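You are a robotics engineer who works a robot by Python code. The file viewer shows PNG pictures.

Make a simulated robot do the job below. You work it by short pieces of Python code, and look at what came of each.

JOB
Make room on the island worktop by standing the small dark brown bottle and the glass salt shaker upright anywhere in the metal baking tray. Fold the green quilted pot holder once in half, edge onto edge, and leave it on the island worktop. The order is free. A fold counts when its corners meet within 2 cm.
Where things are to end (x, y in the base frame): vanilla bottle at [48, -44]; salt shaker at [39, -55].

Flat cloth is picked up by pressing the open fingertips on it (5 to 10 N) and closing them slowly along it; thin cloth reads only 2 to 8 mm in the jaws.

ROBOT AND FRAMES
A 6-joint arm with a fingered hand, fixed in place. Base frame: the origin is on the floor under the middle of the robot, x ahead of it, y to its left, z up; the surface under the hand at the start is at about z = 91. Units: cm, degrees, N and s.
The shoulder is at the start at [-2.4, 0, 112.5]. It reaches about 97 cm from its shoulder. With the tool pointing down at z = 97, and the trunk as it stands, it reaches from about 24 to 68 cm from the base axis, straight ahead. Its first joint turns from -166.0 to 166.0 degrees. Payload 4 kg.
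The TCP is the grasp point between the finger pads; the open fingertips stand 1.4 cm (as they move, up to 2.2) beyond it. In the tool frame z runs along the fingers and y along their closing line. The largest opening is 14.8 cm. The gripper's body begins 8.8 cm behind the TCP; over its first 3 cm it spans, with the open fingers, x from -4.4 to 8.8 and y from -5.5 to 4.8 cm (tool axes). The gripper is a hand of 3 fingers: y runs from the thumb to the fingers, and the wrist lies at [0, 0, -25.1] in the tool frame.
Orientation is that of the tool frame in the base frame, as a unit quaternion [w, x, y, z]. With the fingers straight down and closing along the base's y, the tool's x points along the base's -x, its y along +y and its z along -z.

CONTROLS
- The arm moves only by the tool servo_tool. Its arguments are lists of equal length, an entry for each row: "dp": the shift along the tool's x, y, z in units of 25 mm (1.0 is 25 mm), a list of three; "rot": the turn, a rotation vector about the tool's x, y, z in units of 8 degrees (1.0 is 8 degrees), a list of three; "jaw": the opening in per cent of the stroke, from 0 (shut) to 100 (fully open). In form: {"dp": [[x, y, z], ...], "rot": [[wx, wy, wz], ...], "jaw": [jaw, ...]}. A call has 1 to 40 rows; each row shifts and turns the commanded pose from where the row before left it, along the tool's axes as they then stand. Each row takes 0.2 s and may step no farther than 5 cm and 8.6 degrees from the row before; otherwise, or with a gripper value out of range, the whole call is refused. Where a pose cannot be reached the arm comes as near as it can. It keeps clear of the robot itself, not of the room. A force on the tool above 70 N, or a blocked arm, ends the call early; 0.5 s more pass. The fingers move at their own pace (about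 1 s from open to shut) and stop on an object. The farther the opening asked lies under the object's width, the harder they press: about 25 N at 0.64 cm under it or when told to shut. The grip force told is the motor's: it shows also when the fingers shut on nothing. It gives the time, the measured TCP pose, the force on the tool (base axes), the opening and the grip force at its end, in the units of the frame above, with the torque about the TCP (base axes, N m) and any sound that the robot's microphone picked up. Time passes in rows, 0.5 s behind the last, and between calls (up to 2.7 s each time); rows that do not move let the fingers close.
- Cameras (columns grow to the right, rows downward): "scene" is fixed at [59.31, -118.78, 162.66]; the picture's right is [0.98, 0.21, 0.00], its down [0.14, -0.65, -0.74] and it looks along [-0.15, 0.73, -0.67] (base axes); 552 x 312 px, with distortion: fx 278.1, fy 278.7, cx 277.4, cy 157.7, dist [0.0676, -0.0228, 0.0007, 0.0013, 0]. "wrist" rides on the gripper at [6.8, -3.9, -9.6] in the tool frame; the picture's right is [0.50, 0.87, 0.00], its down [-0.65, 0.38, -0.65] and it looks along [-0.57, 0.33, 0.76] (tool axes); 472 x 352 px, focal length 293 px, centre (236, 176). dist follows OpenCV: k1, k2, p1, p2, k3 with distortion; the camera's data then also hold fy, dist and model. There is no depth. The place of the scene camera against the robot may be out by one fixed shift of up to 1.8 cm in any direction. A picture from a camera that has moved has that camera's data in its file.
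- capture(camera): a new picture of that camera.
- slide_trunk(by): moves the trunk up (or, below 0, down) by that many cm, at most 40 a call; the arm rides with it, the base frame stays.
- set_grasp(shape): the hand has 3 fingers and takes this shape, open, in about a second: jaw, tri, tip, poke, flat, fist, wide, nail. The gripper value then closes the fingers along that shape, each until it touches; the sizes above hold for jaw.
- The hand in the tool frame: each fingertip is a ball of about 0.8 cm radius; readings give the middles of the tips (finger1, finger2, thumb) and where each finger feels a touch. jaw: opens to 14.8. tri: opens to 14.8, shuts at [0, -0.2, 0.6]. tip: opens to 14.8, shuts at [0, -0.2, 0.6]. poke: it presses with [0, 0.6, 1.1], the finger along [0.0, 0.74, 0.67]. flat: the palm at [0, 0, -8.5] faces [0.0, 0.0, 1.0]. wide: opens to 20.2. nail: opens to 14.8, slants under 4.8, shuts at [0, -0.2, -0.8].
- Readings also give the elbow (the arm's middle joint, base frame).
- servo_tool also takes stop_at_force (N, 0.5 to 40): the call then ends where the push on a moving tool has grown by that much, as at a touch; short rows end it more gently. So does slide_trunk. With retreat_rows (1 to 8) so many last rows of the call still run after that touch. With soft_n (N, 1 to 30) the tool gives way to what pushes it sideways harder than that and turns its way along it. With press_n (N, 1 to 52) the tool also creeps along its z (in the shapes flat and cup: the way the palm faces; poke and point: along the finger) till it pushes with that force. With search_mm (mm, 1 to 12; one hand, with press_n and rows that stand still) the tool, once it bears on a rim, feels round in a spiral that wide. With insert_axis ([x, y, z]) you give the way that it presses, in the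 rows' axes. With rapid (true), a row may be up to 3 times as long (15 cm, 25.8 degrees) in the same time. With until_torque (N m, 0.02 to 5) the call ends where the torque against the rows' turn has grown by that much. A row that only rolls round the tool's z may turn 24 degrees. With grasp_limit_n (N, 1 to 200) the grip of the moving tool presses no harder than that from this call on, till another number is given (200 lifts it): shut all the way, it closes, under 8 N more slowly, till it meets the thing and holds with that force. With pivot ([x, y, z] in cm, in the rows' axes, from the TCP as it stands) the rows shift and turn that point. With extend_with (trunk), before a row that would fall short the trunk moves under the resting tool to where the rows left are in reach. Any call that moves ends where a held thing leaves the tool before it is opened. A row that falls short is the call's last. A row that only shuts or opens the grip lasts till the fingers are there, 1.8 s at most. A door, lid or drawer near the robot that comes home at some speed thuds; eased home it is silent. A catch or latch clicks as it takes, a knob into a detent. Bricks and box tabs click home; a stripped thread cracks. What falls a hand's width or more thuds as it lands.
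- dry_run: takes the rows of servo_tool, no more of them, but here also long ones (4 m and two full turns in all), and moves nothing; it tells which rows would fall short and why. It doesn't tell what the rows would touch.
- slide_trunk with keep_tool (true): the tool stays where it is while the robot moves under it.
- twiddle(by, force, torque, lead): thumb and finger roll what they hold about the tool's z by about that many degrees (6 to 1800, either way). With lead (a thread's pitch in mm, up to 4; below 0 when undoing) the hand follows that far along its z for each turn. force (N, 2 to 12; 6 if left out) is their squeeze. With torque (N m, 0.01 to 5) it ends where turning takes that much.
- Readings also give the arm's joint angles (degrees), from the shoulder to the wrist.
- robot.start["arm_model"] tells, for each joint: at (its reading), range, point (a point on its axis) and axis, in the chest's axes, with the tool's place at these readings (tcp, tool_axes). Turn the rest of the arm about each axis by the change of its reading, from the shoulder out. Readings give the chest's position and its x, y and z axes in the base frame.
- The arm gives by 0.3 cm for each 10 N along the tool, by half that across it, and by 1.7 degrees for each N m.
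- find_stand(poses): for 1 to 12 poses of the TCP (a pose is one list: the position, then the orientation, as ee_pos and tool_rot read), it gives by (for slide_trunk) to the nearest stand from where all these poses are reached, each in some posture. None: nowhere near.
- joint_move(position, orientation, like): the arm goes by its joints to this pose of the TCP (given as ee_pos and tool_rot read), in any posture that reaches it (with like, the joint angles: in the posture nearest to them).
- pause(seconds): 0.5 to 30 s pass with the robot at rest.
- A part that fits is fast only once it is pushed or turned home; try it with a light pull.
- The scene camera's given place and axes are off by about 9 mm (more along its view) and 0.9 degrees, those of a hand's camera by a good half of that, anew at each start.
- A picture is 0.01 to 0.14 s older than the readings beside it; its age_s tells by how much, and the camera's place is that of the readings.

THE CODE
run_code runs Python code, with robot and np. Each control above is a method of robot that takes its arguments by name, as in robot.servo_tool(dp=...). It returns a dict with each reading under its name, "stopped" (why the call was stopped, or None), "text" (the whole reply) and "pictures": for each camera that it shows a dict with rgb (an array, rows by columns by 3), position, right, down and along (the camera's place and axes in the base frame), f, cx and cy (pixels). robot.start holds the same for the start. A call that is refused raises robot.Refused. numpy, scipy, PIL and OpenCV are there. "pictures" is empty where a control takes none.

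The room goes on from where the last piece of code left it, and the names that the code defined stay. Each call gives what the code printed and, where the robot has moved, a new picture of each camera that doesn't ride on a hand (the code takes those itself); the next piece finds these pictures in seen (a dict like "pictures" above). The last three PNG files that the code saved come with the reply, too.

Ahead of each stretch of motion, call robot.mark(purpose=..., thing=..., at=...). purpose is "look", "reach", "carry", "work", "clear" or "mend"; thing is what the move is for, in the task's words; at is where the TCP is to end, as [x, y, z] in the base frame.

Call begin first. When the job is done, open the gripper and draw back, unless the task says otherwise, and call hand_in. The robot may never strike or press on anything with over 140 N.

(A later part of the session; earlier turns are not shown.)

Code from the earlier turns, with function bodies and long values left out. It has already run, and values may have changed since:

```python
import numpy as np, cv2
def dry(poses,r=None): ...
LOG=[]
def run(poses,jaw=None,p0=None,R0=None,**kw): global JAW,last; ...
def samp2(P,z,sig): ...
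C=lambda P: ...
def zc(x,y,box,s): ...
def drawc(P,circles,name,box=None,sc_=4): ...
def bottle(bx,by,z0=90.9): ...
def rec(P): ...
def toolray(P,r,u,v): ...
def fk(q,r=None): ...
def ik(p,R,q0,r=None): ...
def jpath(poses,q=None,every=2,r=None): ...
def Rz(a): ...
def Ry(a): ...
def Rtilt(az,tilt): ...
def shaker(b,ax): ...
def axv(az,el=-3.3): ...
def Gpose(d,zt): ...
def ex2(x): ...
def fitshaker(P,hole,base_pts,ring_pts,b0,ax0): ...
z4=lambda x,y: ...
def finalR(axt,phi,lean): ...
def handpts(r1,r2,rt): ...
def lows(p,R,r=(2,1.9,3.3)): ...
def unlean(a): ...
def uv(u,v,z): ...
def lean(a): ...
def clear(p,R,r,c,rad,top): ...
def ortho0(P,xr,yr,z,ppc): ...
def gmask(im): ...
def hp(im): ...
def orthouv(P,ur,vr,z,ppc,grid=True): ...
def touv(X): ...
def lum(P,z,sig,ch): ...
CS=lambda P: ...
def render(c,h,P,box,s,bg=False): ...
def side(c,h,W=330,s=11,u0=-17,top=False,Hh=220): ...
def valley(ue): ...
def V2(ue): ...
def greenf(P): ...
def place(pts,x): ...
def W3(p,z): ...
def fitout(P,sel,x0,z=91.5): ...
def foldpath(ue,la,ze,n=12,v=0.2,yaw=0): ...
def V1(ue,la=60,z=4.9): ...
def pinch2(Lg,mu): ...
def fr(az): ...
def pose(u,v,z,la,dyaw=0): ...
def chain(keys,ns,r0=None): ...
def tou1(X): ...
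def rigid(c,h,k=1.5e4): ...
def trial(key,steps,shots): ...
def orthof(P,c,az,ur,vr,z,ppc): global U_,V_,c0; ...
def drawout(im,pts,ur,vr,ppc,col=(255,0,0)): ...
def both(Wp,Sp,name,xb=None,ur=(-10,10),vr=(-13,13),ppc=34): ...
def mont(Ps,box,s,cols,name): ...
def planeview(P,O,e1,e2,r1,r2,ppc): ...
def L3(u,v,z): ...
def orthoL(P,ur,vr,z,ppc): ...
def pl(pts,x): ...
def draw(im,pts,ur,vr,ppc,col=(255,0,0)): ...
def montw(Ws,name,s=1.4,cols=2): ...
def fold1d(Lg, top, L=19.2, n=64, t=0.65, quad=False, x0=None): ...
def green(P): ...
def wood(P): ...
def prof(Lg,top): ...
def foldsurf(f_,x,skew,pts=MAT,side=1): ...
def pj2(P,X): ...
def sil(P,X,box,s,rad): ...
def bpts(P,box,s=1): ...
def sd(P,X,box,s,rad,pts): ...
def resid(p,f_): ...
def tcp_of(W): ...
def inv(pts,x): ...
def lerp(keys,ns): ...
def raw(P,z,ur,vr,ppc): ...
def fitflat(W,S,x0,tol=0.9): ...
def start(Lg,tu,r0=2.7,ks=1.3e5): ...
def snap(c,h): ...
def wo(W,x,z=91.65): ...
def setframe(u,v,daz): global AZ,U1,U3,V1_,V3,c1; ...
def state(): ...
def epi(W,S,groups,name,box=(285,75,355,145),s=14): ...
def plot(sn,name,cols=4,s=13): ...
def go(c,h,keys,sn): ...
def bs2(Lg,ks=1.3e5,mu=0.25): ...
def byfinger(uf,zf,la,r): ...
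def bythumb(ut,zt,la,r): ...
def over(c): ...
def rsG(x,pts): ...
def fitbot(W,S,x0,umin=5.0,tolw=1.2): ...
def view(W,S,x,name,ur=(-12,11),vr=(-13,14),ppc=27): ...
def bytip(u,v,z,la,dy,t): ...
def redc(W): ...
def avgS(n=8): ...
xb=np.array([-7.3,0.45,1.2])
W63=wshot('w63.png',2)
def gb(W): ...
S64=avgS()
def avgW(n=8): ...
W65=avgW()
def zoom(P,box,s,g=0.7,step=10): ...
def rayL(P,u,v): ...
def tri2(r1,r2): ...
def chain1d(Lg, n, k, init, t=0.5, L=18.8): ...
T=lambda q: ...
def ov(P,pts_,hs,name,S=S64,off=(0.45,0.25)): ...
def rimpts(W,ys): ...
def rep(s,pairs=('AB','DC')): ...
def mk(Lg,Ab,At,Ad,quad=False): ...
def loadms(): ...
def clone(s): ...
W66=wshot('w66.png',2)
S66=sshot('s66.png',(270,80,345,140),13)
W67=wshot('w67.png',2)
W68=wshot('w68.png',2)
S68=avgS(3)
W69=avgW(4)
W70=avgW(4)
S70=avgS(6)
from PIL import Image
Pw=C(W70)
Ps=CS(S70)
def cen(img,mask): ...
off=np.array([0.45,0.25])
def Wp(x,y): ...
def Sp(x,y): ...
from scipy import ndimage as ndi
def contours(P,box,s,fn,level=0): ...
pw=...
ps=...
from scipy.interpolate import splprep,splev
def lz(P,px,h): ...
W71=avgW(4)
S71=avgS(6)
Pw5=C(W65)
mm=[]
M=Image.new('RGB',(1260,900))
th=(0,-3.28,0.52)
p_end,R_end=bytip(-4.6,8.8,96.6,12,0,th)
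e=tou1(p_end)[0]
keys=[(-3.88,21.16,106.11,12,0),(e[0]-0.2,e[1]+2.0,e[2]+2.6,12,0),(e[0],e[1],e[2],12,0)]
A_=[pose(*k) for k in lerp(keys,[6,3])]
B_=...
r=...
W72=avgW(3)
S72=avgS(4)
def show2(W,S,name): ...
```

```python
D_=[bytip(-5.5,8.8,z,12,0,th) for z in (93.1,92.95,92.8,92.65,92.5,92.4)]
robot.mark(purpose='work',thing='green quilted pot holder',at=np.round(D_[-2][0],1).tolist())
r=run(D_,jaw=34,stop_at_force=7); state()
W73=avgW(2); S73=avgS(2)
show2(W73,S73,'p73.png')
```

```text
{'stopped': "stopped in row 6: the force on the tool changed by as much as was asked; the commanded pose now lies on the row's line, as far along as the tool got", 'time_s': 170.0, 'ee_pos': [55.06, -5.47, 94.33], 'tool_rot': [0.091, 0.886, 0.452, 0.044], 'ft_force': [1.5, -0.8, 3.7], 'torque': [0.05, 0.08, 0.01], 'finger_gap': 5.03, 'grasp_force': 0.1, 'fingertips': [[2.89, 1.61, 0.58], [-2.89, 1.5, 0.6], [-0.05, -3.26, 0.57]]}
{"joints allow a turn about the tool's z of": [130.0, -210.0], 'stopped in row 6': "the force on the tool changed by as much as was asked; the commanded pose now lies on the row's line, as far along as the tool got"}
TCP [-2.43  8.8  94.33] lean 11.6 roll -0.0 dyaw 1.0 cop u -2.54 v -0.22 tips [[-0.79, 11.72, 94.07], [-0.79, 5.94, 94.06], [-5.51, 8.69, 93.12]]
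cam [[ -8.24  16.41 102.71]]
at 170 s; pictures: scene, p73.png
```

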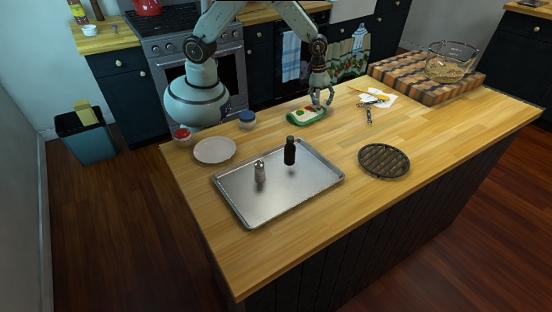

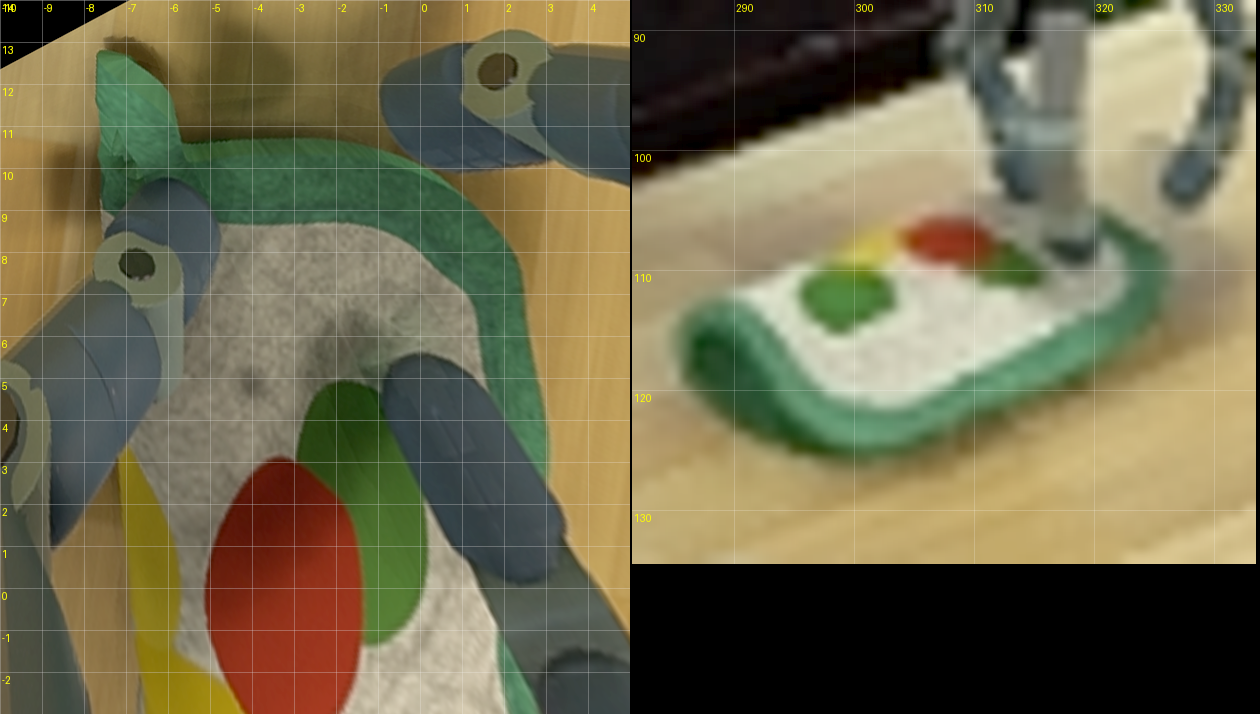

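```python
U_=[bytip(-5.45,8.8,z,12,0,th) for z in (93.3,93.7,94.15,94.7,95.4,96.2,97.2)]
robot.mark(purpose='clear',thing='green quilted pot holder',at=np.round(U_[-1][0],1).tolist())
r=run(U_,jaw=34); state()
W74=avgW(4); S74=avgS(6)
show2(W74,S74,'p74.png')
Image.fromarray(np.clip(W74['rgb'],0,255).astype(np.uint8)).resize((472*3,352*3),Image.LANCZOS).save('w74.png')
a=np.clip(S74['rgb'],0,255).astype(np.uint8)
Image.fromarray(a[80:140,270:345]).resize((75*14,60*14),Image.BICUBIC).save('s74.png')
```

```text
{'stopped': None, 'time_s': 171.7, 'ee_pos': [55.21, -5.35, 98.18], 'tool_rot': [0.097, 0.886, 0.452, 0.05], 'ft_force': [-0.1, -0.8, -1.0], 'torque': [0.0, -0.02, 0.02], 'finger_gap': 5.03, 'grasp_force': 0.1, 'fingertips': [[2.89, 1.61, 0.58], [-2.89, 1.5, 0.6], [0.02, -3.34, 0.58]]}
{"joints allow a turn about the tool's z of": [130.0, -210.0]}
TCP [-2.38  8.99 98.18] lean 12.5 roll 0.3 dyaw 1.0 cop u 1597.64 v 1203.14 tips [[-0.74, 11.91, 97.97], [-0.74, 6.13, 97.92], [-5.52, 8.95, 96.89]]
cam [[ -8.28  16.43 106.65]]
at 172 s; pictures: scene, p74.png, w74.png, s74.png
```

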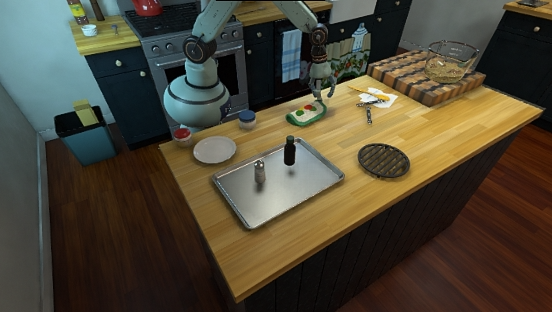

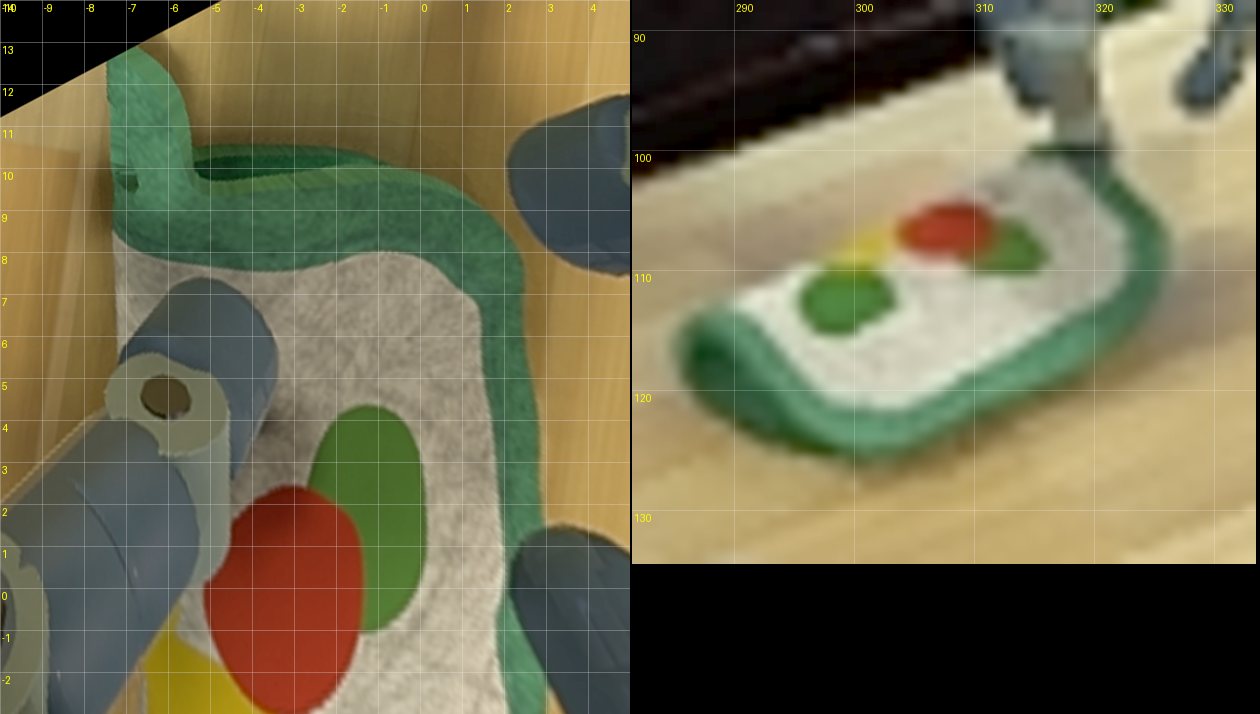

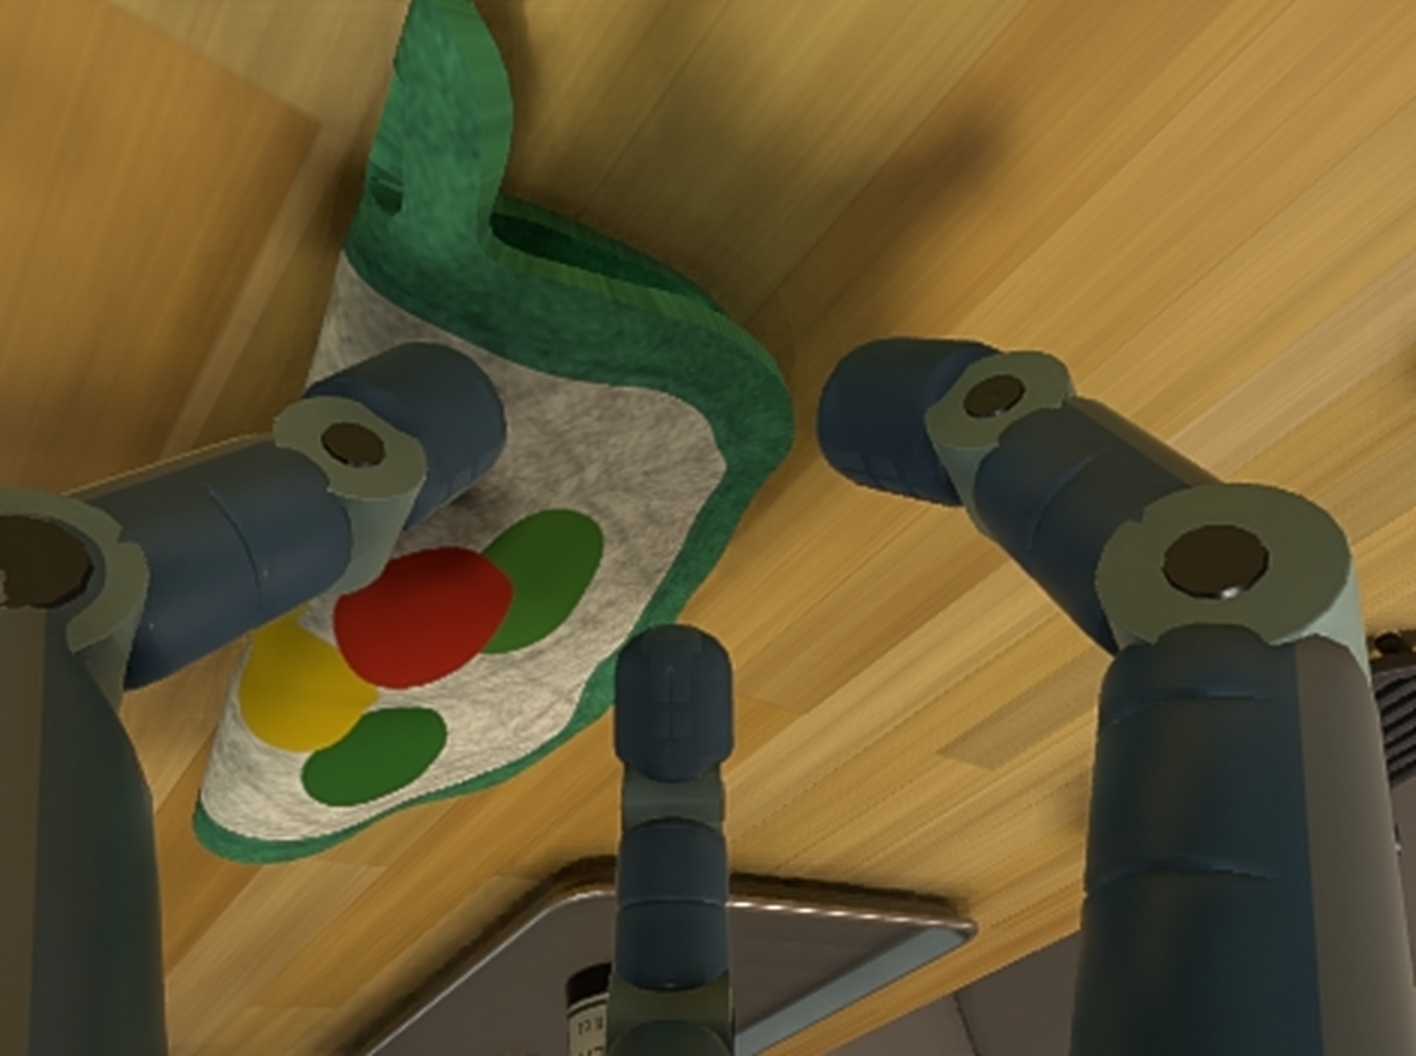

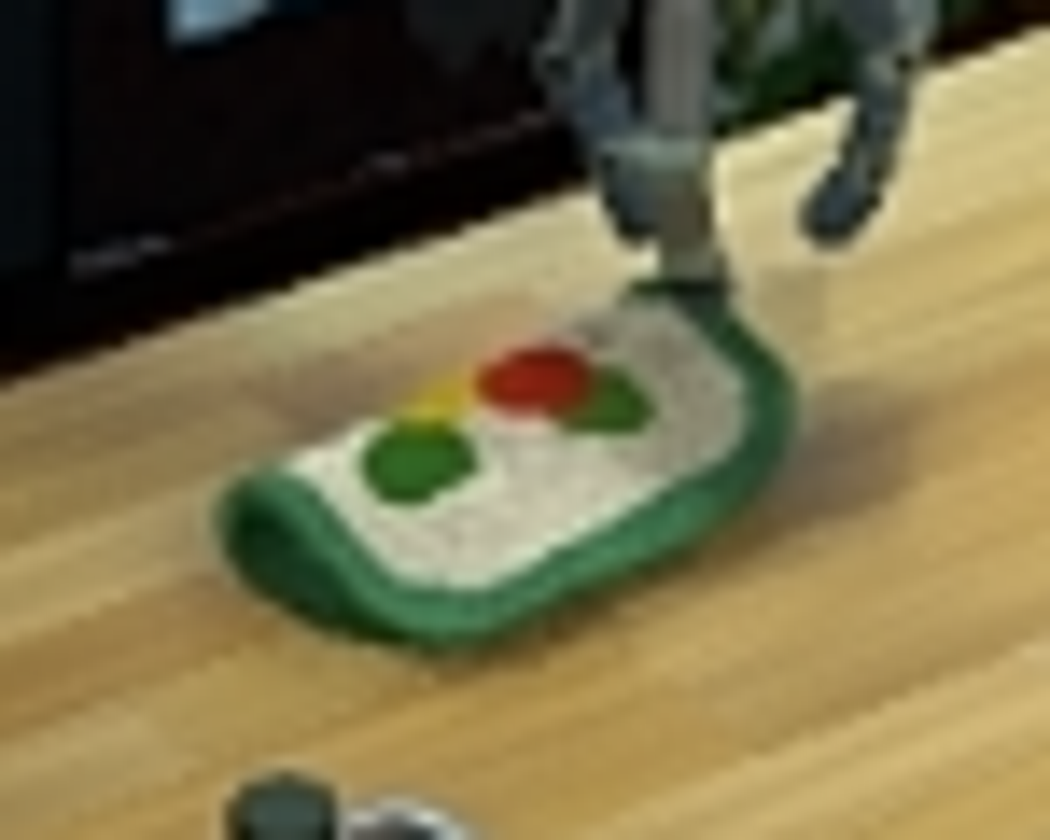

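```python
from skimage import measure as _m
```

```text
Traceback (most recent call last):
  File "code154", line 1, in <module>
    from skimage import measure as _m
ModuleNotFoundError: No module named 'skimage'
at 172 s; pictures: none, as the robot has not moved
```

```python
def edge_pts(P,guess,half,step=0.1):
    # refine a polyline onto the panel/green border using the red channel ratio
    a=np.clip(P['rgb'],1,255).astype(np.float32); f=a[...,0]
    g=np.array(guess,float); tck,_=splprep(g.T,s=0,k=2); t=np.linspace(0,1,len(g)*3)
    c=np.array(splev(t,tck)).T; d=np.array(splev(t,tck,der=1)).T; d/=np.linalg.norm(d,axis=1)[:,None]; n=np.c_[-d[:,1],d[:,0]]
    out=[]
    ss=np.arange(-half,half+1e-6,step)
    for ci,ni in zip(c,n):
        pr=ndi.map_coordinates(f,[ci[1]+ss*ni[1],ci[0]+ss*ni[0]],order=3)
        mid=(pr.max()+pr.min())/2
        gr=np.gradient(pr)
        k=[i for i in range(len(ss)-1) if (pr[i]-mid)<=0<(pr[i+1]-mid)]
        if not k: continue
        i=min(k,key=lambda i:abs(ss[i])); s_=ss[i]+step*(mid-pr[i])/(pr[i+1]-pr[i])
        out.append(ci+s_*ni)
    return np.array(out)
def tri_curve(Pa,pa,Pb,pb,sm=0.3):
    tck,_=splprep(pb.T,s=sm); cb=np.array(splev(np.linspace(0,1,250),tck)).T
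    rs=[rayL(Pb,*p) for p in cb]; o=[]
    for w in pa:
        r=rayL(Pa,*w); res=[tri2(r,q) for q in rs]; d=np.array([x[1] for x in res])
        idx=[i for i in range(1,len(d)-1) if d[i]<=d[i-1] and d[i]<=d[i+1] and d[i]<0.12]
        o.append([np.round(res[i][0],2).tolist() for i in idx if 0.8<res[i][0][2]<4])
    return o
ps74=[(680,318),(700,340),(722,365),(740,388),(746,410),(742,437),(727,460),(700,477),(655,498),(605,524),(560,550),(520,574),(480,588),(440,591),(405,585),(378,565),(352,533),(328,500),(305,478)]
pw74=[(490,352),(540,370),(590,382),(640,388),(680,399),(708,422),(721,450),(722,475),(700,515),(672,565),(645,615)]
pw74b=[(600,665),(583,690),(568,722),(530,755),(470,778),(410,802),(360,827)]
Pw4=C(W74); Ps4=CS(S74)
e70s=edge_pts(S70,[Sp(*p) for p in ps[:-1]],1.6)-off; e74s=edge_pts(S74,[Sp(*p) for p in ps74],1.6)-off
e70w=edge_pts(W70,[Wp(*p) for p in pw[4:16]],3); e74w=edge_pts(W74,[Wp(*p) for p in pw74],3)
print('before'); [print(x) for x in tri_curve(Pw,e70w[::2],Ps,e70s)]
print('after'); [print(x) for x in tri_curve(Pw4,e74w[::2],Ps4,e74s)]
print('after A side'); [print(x) for x in tri_curve(Pw4,[Wp(*p) for p in pw74b],Ps4,e74s)]
zoom(Pw4,(110,50,280,190),7).save('zw4.png')
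```

```text
before
[]
[[-3.15, 8.6, 3.37]]
[[-2.6, 8.54, 3.16]]
[[-2.04, 8.53, 2.97]]
[[-1.47, 8.54, 2.78]]
[[-0.84, 8.53, 2.53]]
[[-0.17, 8.4, 2.29]]
[[0.74, 7.97, 1.82], [1.01, 7.77, 1.39]]
[[1.18, 7.51, 1.9]]
[[1.47, 7.15, 2.2]]
[[0.8, 7.16, 3.27], [2.08, 6.07, 1.45]]
[[0.43, 6.93, 3.79], [2.18, 5.33, 1.31]]
[[2.22, 4.61, 1.3]]
[[2.29, 3.92, 1.39]]
[[2.3, 3.19, 1.46]]
[[2.29, 2.47, 1.52]]
[[2.27, 1.67, 1.55]]
[[2.3, 0.89, 1.63]]
after
[]
[]
[]
[]
[[-3.01, 8.74, 3.18]]
[[-2.42, 8.76, 2.96]]
[[-1.85, 8.77, 2.8]]
[[-1.19, 8.68, 2.63]]
[[-0.49, 8.41, 2.48], [0.46, 7.46, 0.91]]
[[0.04, 7.99, 2.54], [0.75, 7.26, 1.41]]
[[0.63, 7.46, 2.55], [0.97, 7.12, 2.05]]
[[0.11, 7.41, 3.43], [1.35, 6.07, 1.62]]
[[-0.21, 7.13, 3.94], [1.42, 5.22, 1.55]]
[[1.51, 4.5, 1.69]]
[[1.56, 3.74, 1.79]]
[[1.62, 2.84, 1.81]]
[[1.69, 1.92, 1.82]]
after A side
[[1.66, -0.4, 1.79]]
[[1.7, -1.57, 1.8]]
[[1.86, -2.92, 1.94]]
[[1.6, -5.04, 1.78]]
[[0.35, -6.64, 1.77]]
[[-1.2, -7.33, 2.31]]
[[-2.49, -7.51, 3.08]]
at 172 s; pictures: zw4.png
```

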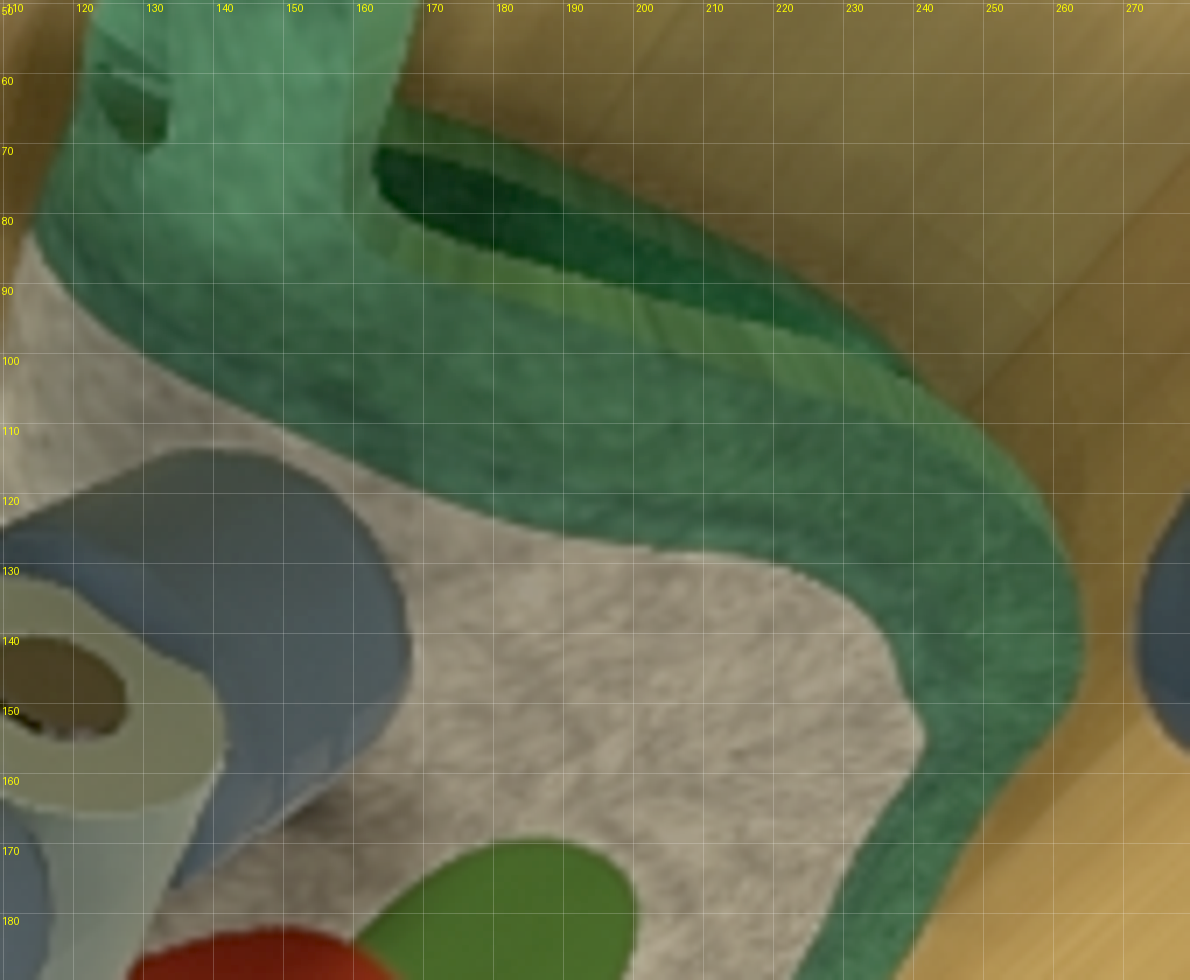

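```python
Image.fromarray(np.clip(W73['rgb'],0,255).astype(np.uint8)).resize((472*3,352*3),Image.LANCZOS).save('w73.png')
a=np.clip((S73['rgb'].astype(float)+S72['rgb'])/2,0,255).astype(np.uint8)
Image.fromarray(a[80:140,270:345]).resize((75*14,60*14),Image.BICUBIC).save('s73.png')
M=Image.new('RGB',(1260,1200))
for i,S_ in enumerate((S64,S71,S73,S74)):
    M.paste(zoom(S_,(306,94,332,119),24),((i%2)*630,(i//2)*600))
M.save('sd.png')
```

```text
at 172 s; pictures: w73.png, s73.png, sd.png
```

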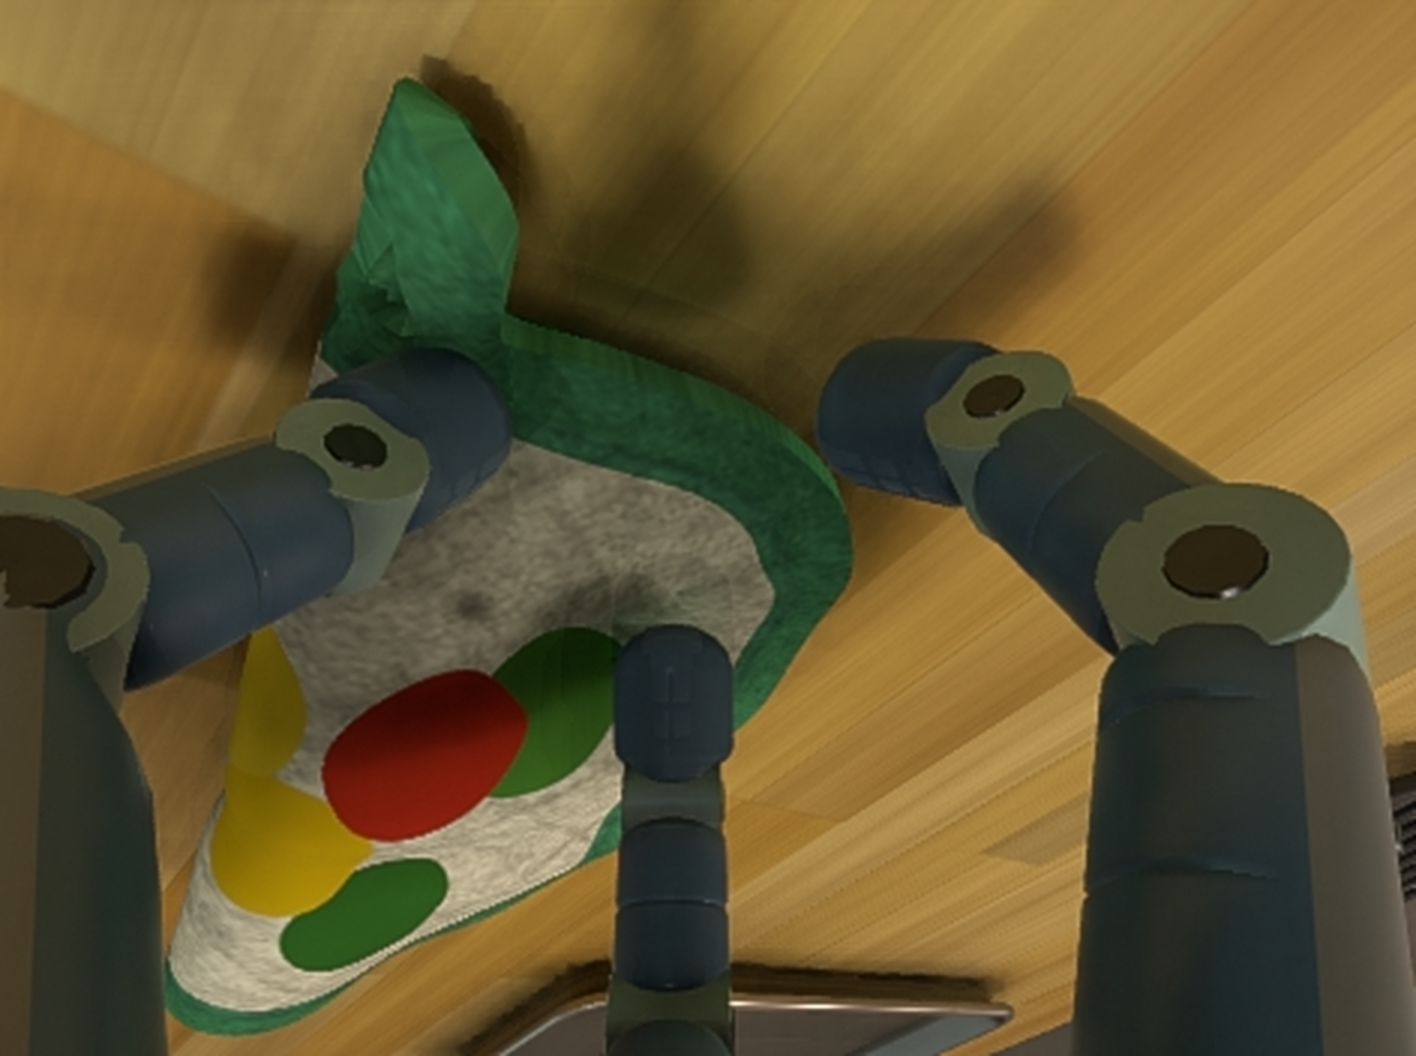

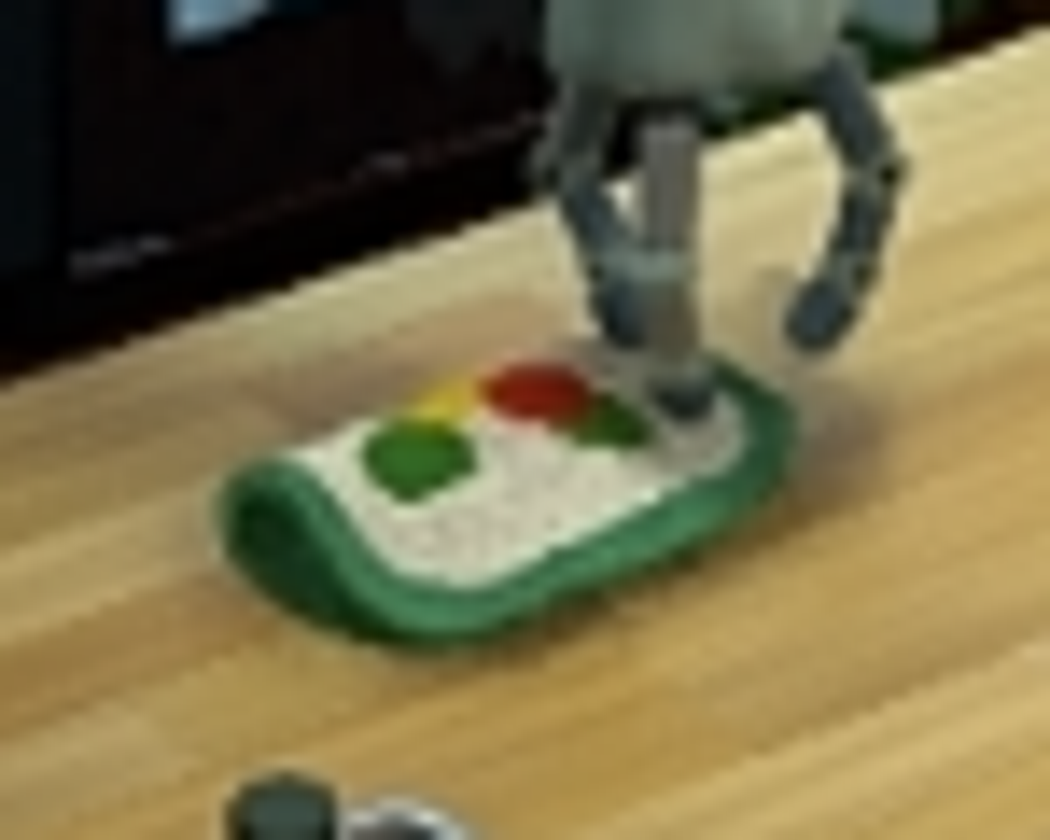

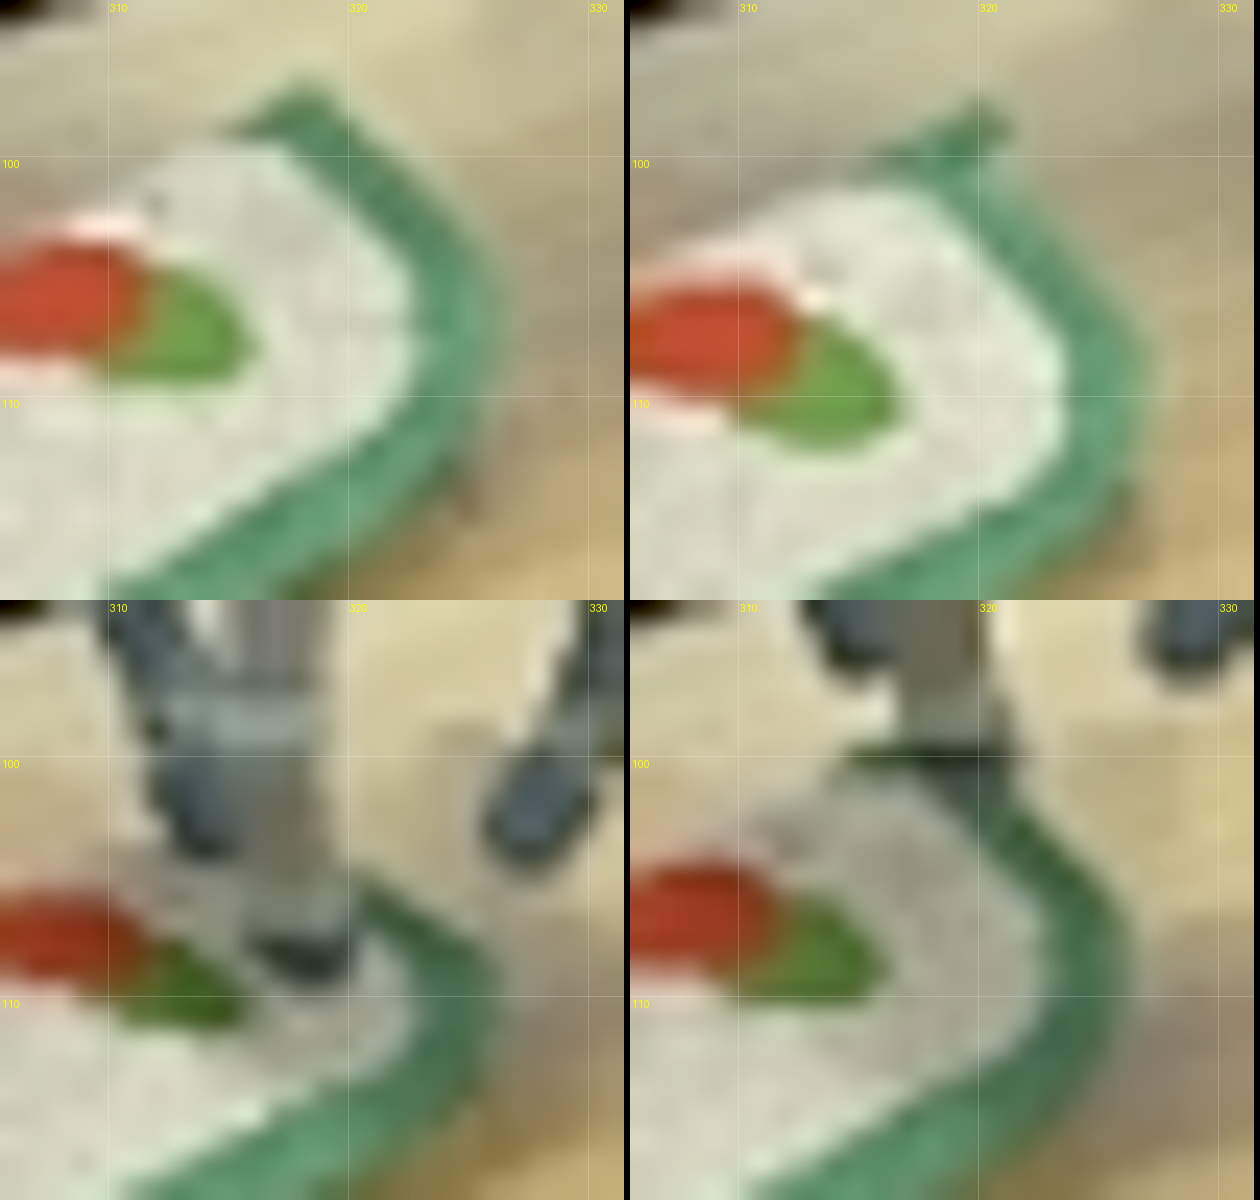

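```python
A_=[bytip(u,v,z,12,0,th) for u,v,z in [(-4.0,8.85,97.1),(-2.2,8.75,96.8),(-0.6,8.65,96.0),(0.1,8.6,95.1),(0.15,8.6,94.5)]]
B_=[bytip(0.2,8.6,z,12,0,th) for z in (94.1,93.75,93.4,93.15,92.95,92.8,92.65,92.5)]
print(dry(A_+B_))
robot.mark(purpose='work',thing='green quilted pot holder',at=np.round(B_[-3][0],1).tolist())
r=run(A_+B_,jaw=34,stop_at_force=6); state()
W75=avgW(2); S75=avgS(3)
show2(W75,S75,'p75.png')
```

```text
every row is in reach
fingertips at the last pose, as now bent (base frame): [[62.6, -7.8, 93.4], [59.2, -12.4, 93.4], [56.9, -7.2, 92.3]]
{'stopped': "stopped in row 12: the force on the tool changed by as much as was asked; the commanded pose now lies on the row's line, as far along as the tool got", 'time_s': 176.4, 'ee_pos': [59.41, -9.03, 94.09], 'tool_rot': [0.094, 0.886, 0.452, 0.044], 'ft_force': [0.3, -0.3, 2.8], 'torque': [0.07, 0.05, -0.02], 'finger_gap': 4.99, 'grasp_force': 0.0, 'fingertips': [[2.89, 1.61, 0.58], [-2.89, 1.5, 0.6], [0.05, -3.15, 0.57]]}
{"joints allow a turn about the tool's z of": [130.0, -200.0], 'stopped in row 12': "the force on the tool changed by as much as was asked; the commanded pose now lies on the row's line, as far along as the tool got"}
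TCP [ 3.18  8.57 94.09] lean 11.9 roll -0.2 dyaw 1.0 cop u -2.93 v 0.92 tips [[4.83, 11.49, 93.83], [4.83, 5.71, 93.83], [0.22, 8.56, 92.88]]
cam [[ -2.6   16.2  102.71]]
at 176 s; pictures: scene, p75.png
```

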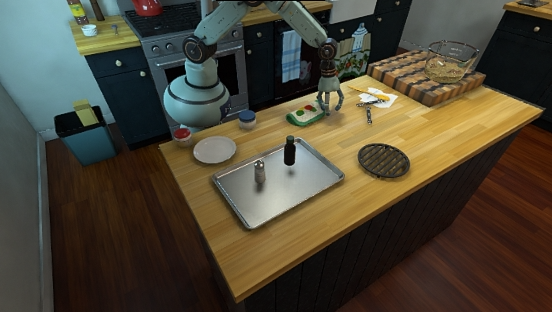

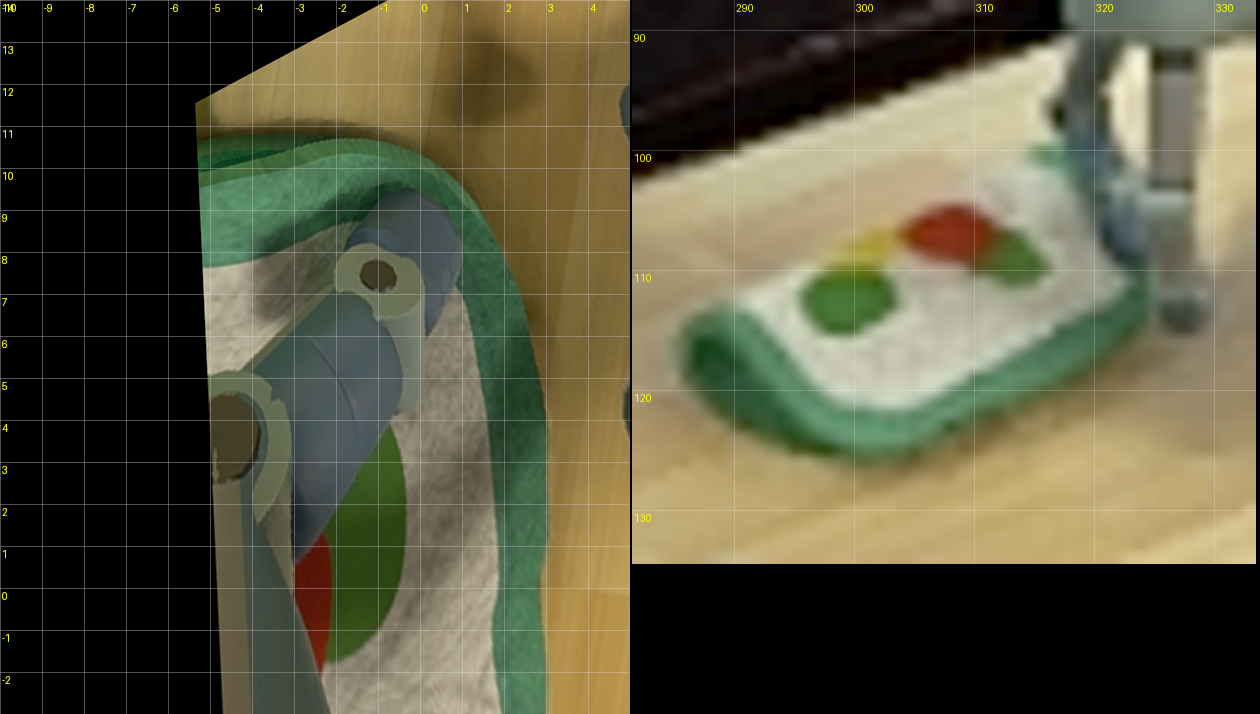

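```python
U_=[bytip(u,v,z,12,0,th) for u,v,z in [(0.2,8.6,93.2),(0.2,8.6,93.6),(0.2,8.6,94.1),(0.15,8.6,94.9),(-0.3,8.8,96.2),(-1.2,9.5,97.8),(-2.4,10.6,99.2)]]
robot.mark(purpose='clear',thing='green quilted pot holder',at=np.round(U_[-1][0],1).tolist())
r=run(U_,jaw=34); state()
W76=avgW(4); S76=avgS(8)
show2(W76,S76,'p76.png')
Image.fromarray(np.clip(W76['rgb'],0,255).astype(np.uint8)).resize((472*3,352*3),Image.LANCZOS).save('w76.png')
M=Image.new('RGB',(1260,1200))
for i,S_ in enumerate((S64,S71,S74,S76)):
    M.paste(zoom(S_,(306,94,332,119),24),((i%2)*630,(i//2)*600))
M.save('sd.png')
```

```text
{'stopped': None, 'time_s': 178.2, 'ee_pos': [58.74, -5.78, 100.43], 'tool_rot': [0.092, 0.887, 0.451, 0.047], 'ft_force': [0.1, -0.1, 0.4], 'torque': [0.02, 0.01, -0.02], 'finger_gap': 4.89, 'grasp_force': 0.0, 'fingertips': [[2.89, 1.61, 0.58], [-2.89, 1.5, 0.6], [-0.01, -3.27, 0.65]]}
{"joints allow a turn about the tool's z of": [130.0, -210.0]}
TCP [  0.69  10.77 100.43] lean 11.9 roll 0.2 dyaw 0.9 cop u -5.00 v 2.49 tips [[2.34, 13.68, 100.19], [2.33, 7.9, 100.15], [-2.37, 10.71, 99.12]]
cam [[ -5.07  18.23 108.97]]
at 178 s; pictures: scene, p76.png, w76.png, sd.png
```

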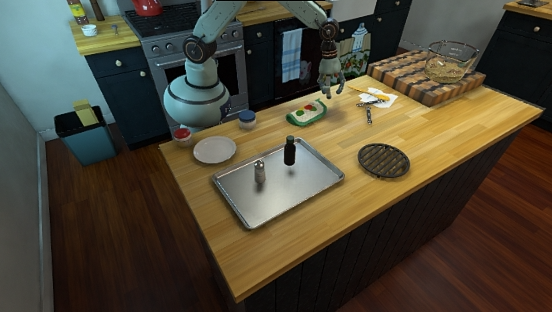

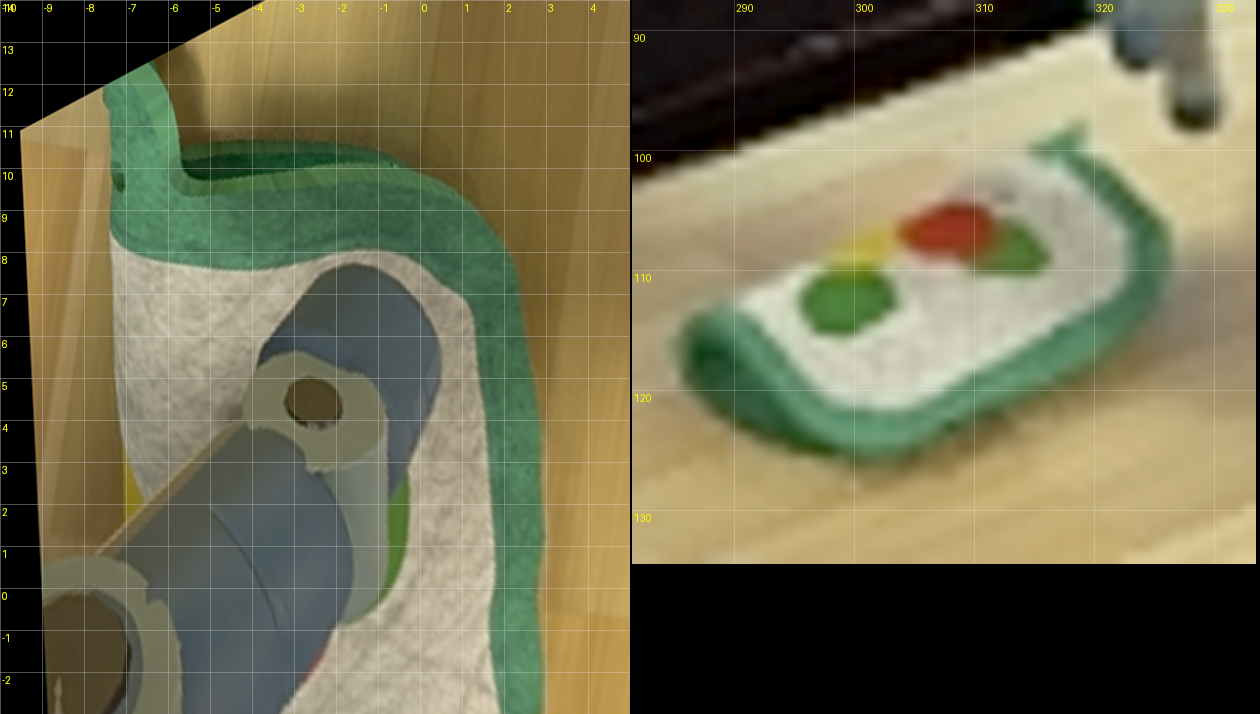

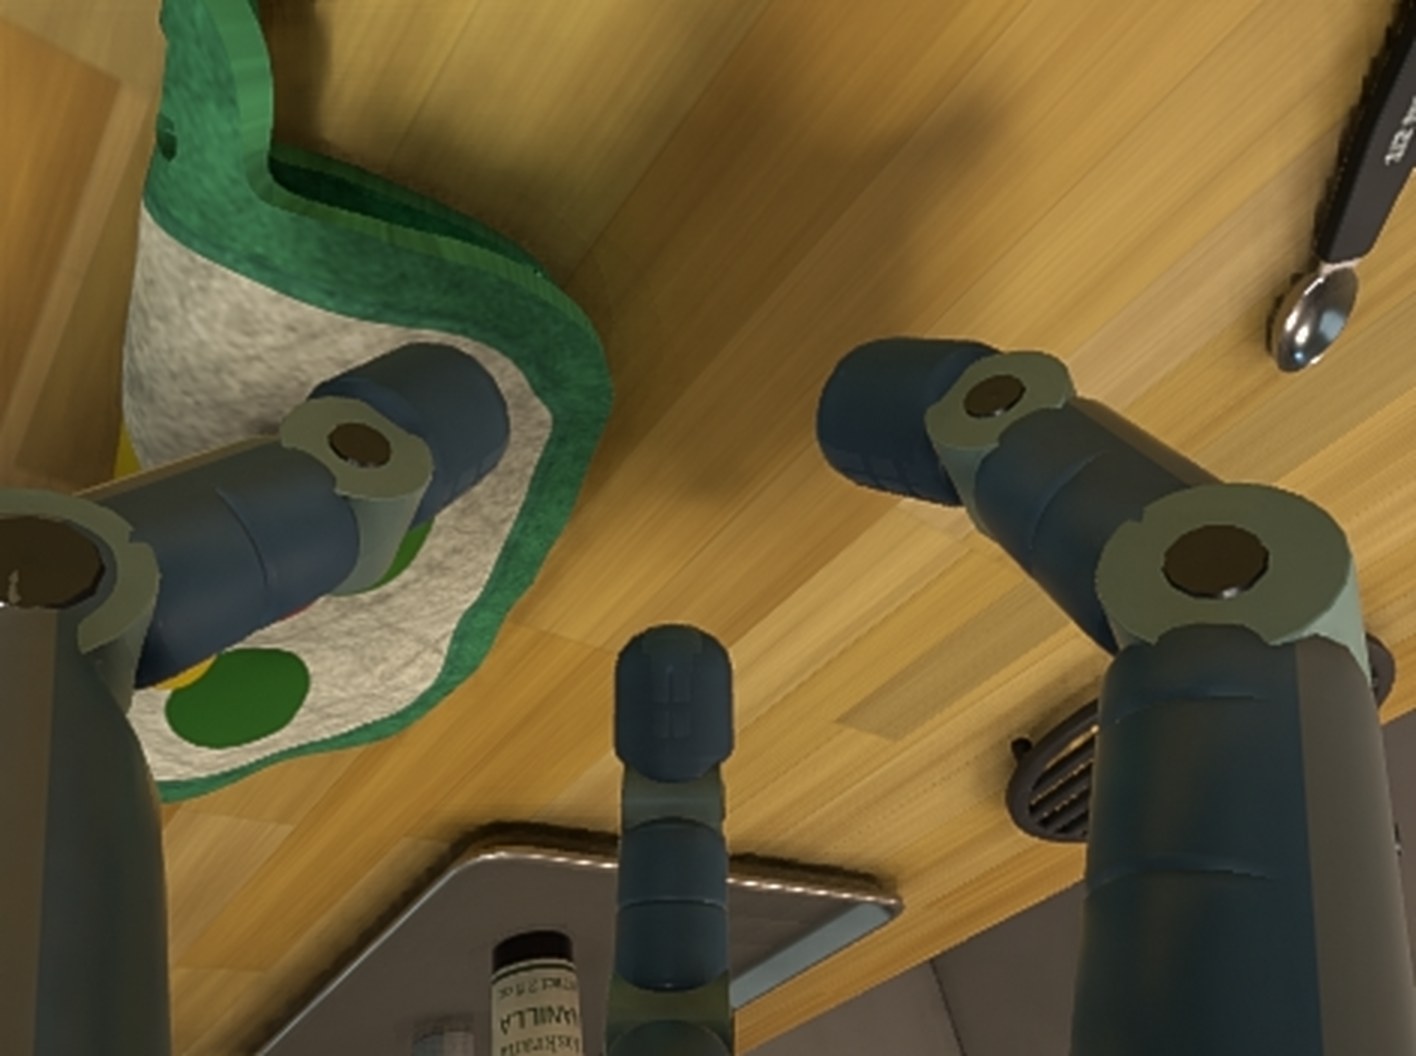

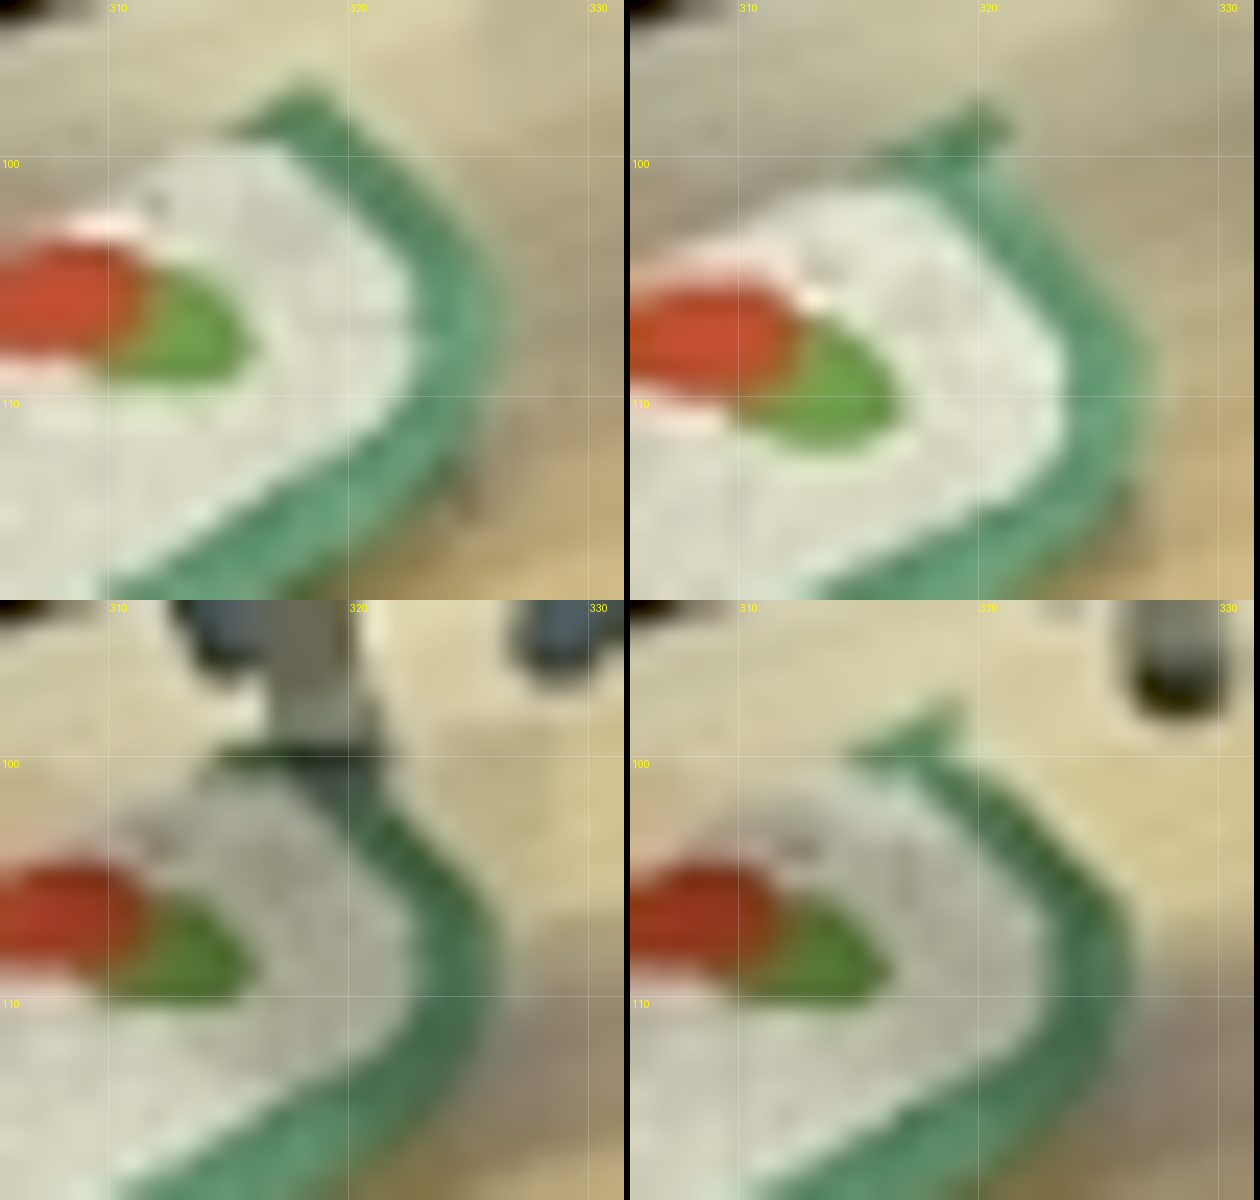

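```python
keys=[(0.69,10.77,100.43,12,0),(-0.8,14.5,102.0,12,0),(-4,21,103,12,0)]
P_=[pose(*k) for k in lerp(keys,[2,4])]
robot.mark(purpose='clear',thing='green quilted pot holder',at=np.round(P_[-1][0],1).tolist())
r=run(P_,jaw=[40,52,66,80,92,100]); state()
W77=avgW(8); S77=avgS(8)
Pw7=C(W77); Pw6=C(W76); Ps7=CS(S77)
print(tou1(Pw7['position']))
zoom(Pw7,(105,135,215,230),11).save('zw7.png')
zoom(Pw6,(70,35,220,165),8).save('zw6.png')
view(W77,S77,xb,'v77.png')
```

```text
{'stopped': None, 'time_s': 179.9, 'ee_pos': [61.08, 5.12, 103.16], 'tool_rot': [0.097, 0.886, 0.451, 0.045], 'ft_force': [0.4, 0.0, 0.3], 'torque': [0.0, -0.01, 0.02], 'finger_gap': 14.06, 'grasp_force': 0.1, 'fingertips': [[7.1, 4.08, 0.62], [-7.07, 4.12, 0.65], [0.0, -8.13, 0.7]]}
{"joints allow a turn about the tool's z of": [120.0, -220.0]}
TCP [ -3.99  20.88 103.16] lean 12.3 roll -0.2 dyaw 0.9 cop u 2.66 v 2.01 tips [[0.01, 28.05, 103.37], [0.28, 13.88, 103.46], [-11.79, 20.74, 100.75]]
[[ -9.95  28.35 111.51]]
at 180 s; pictures: scene, zw7.png, zw6.png, v77.png
```

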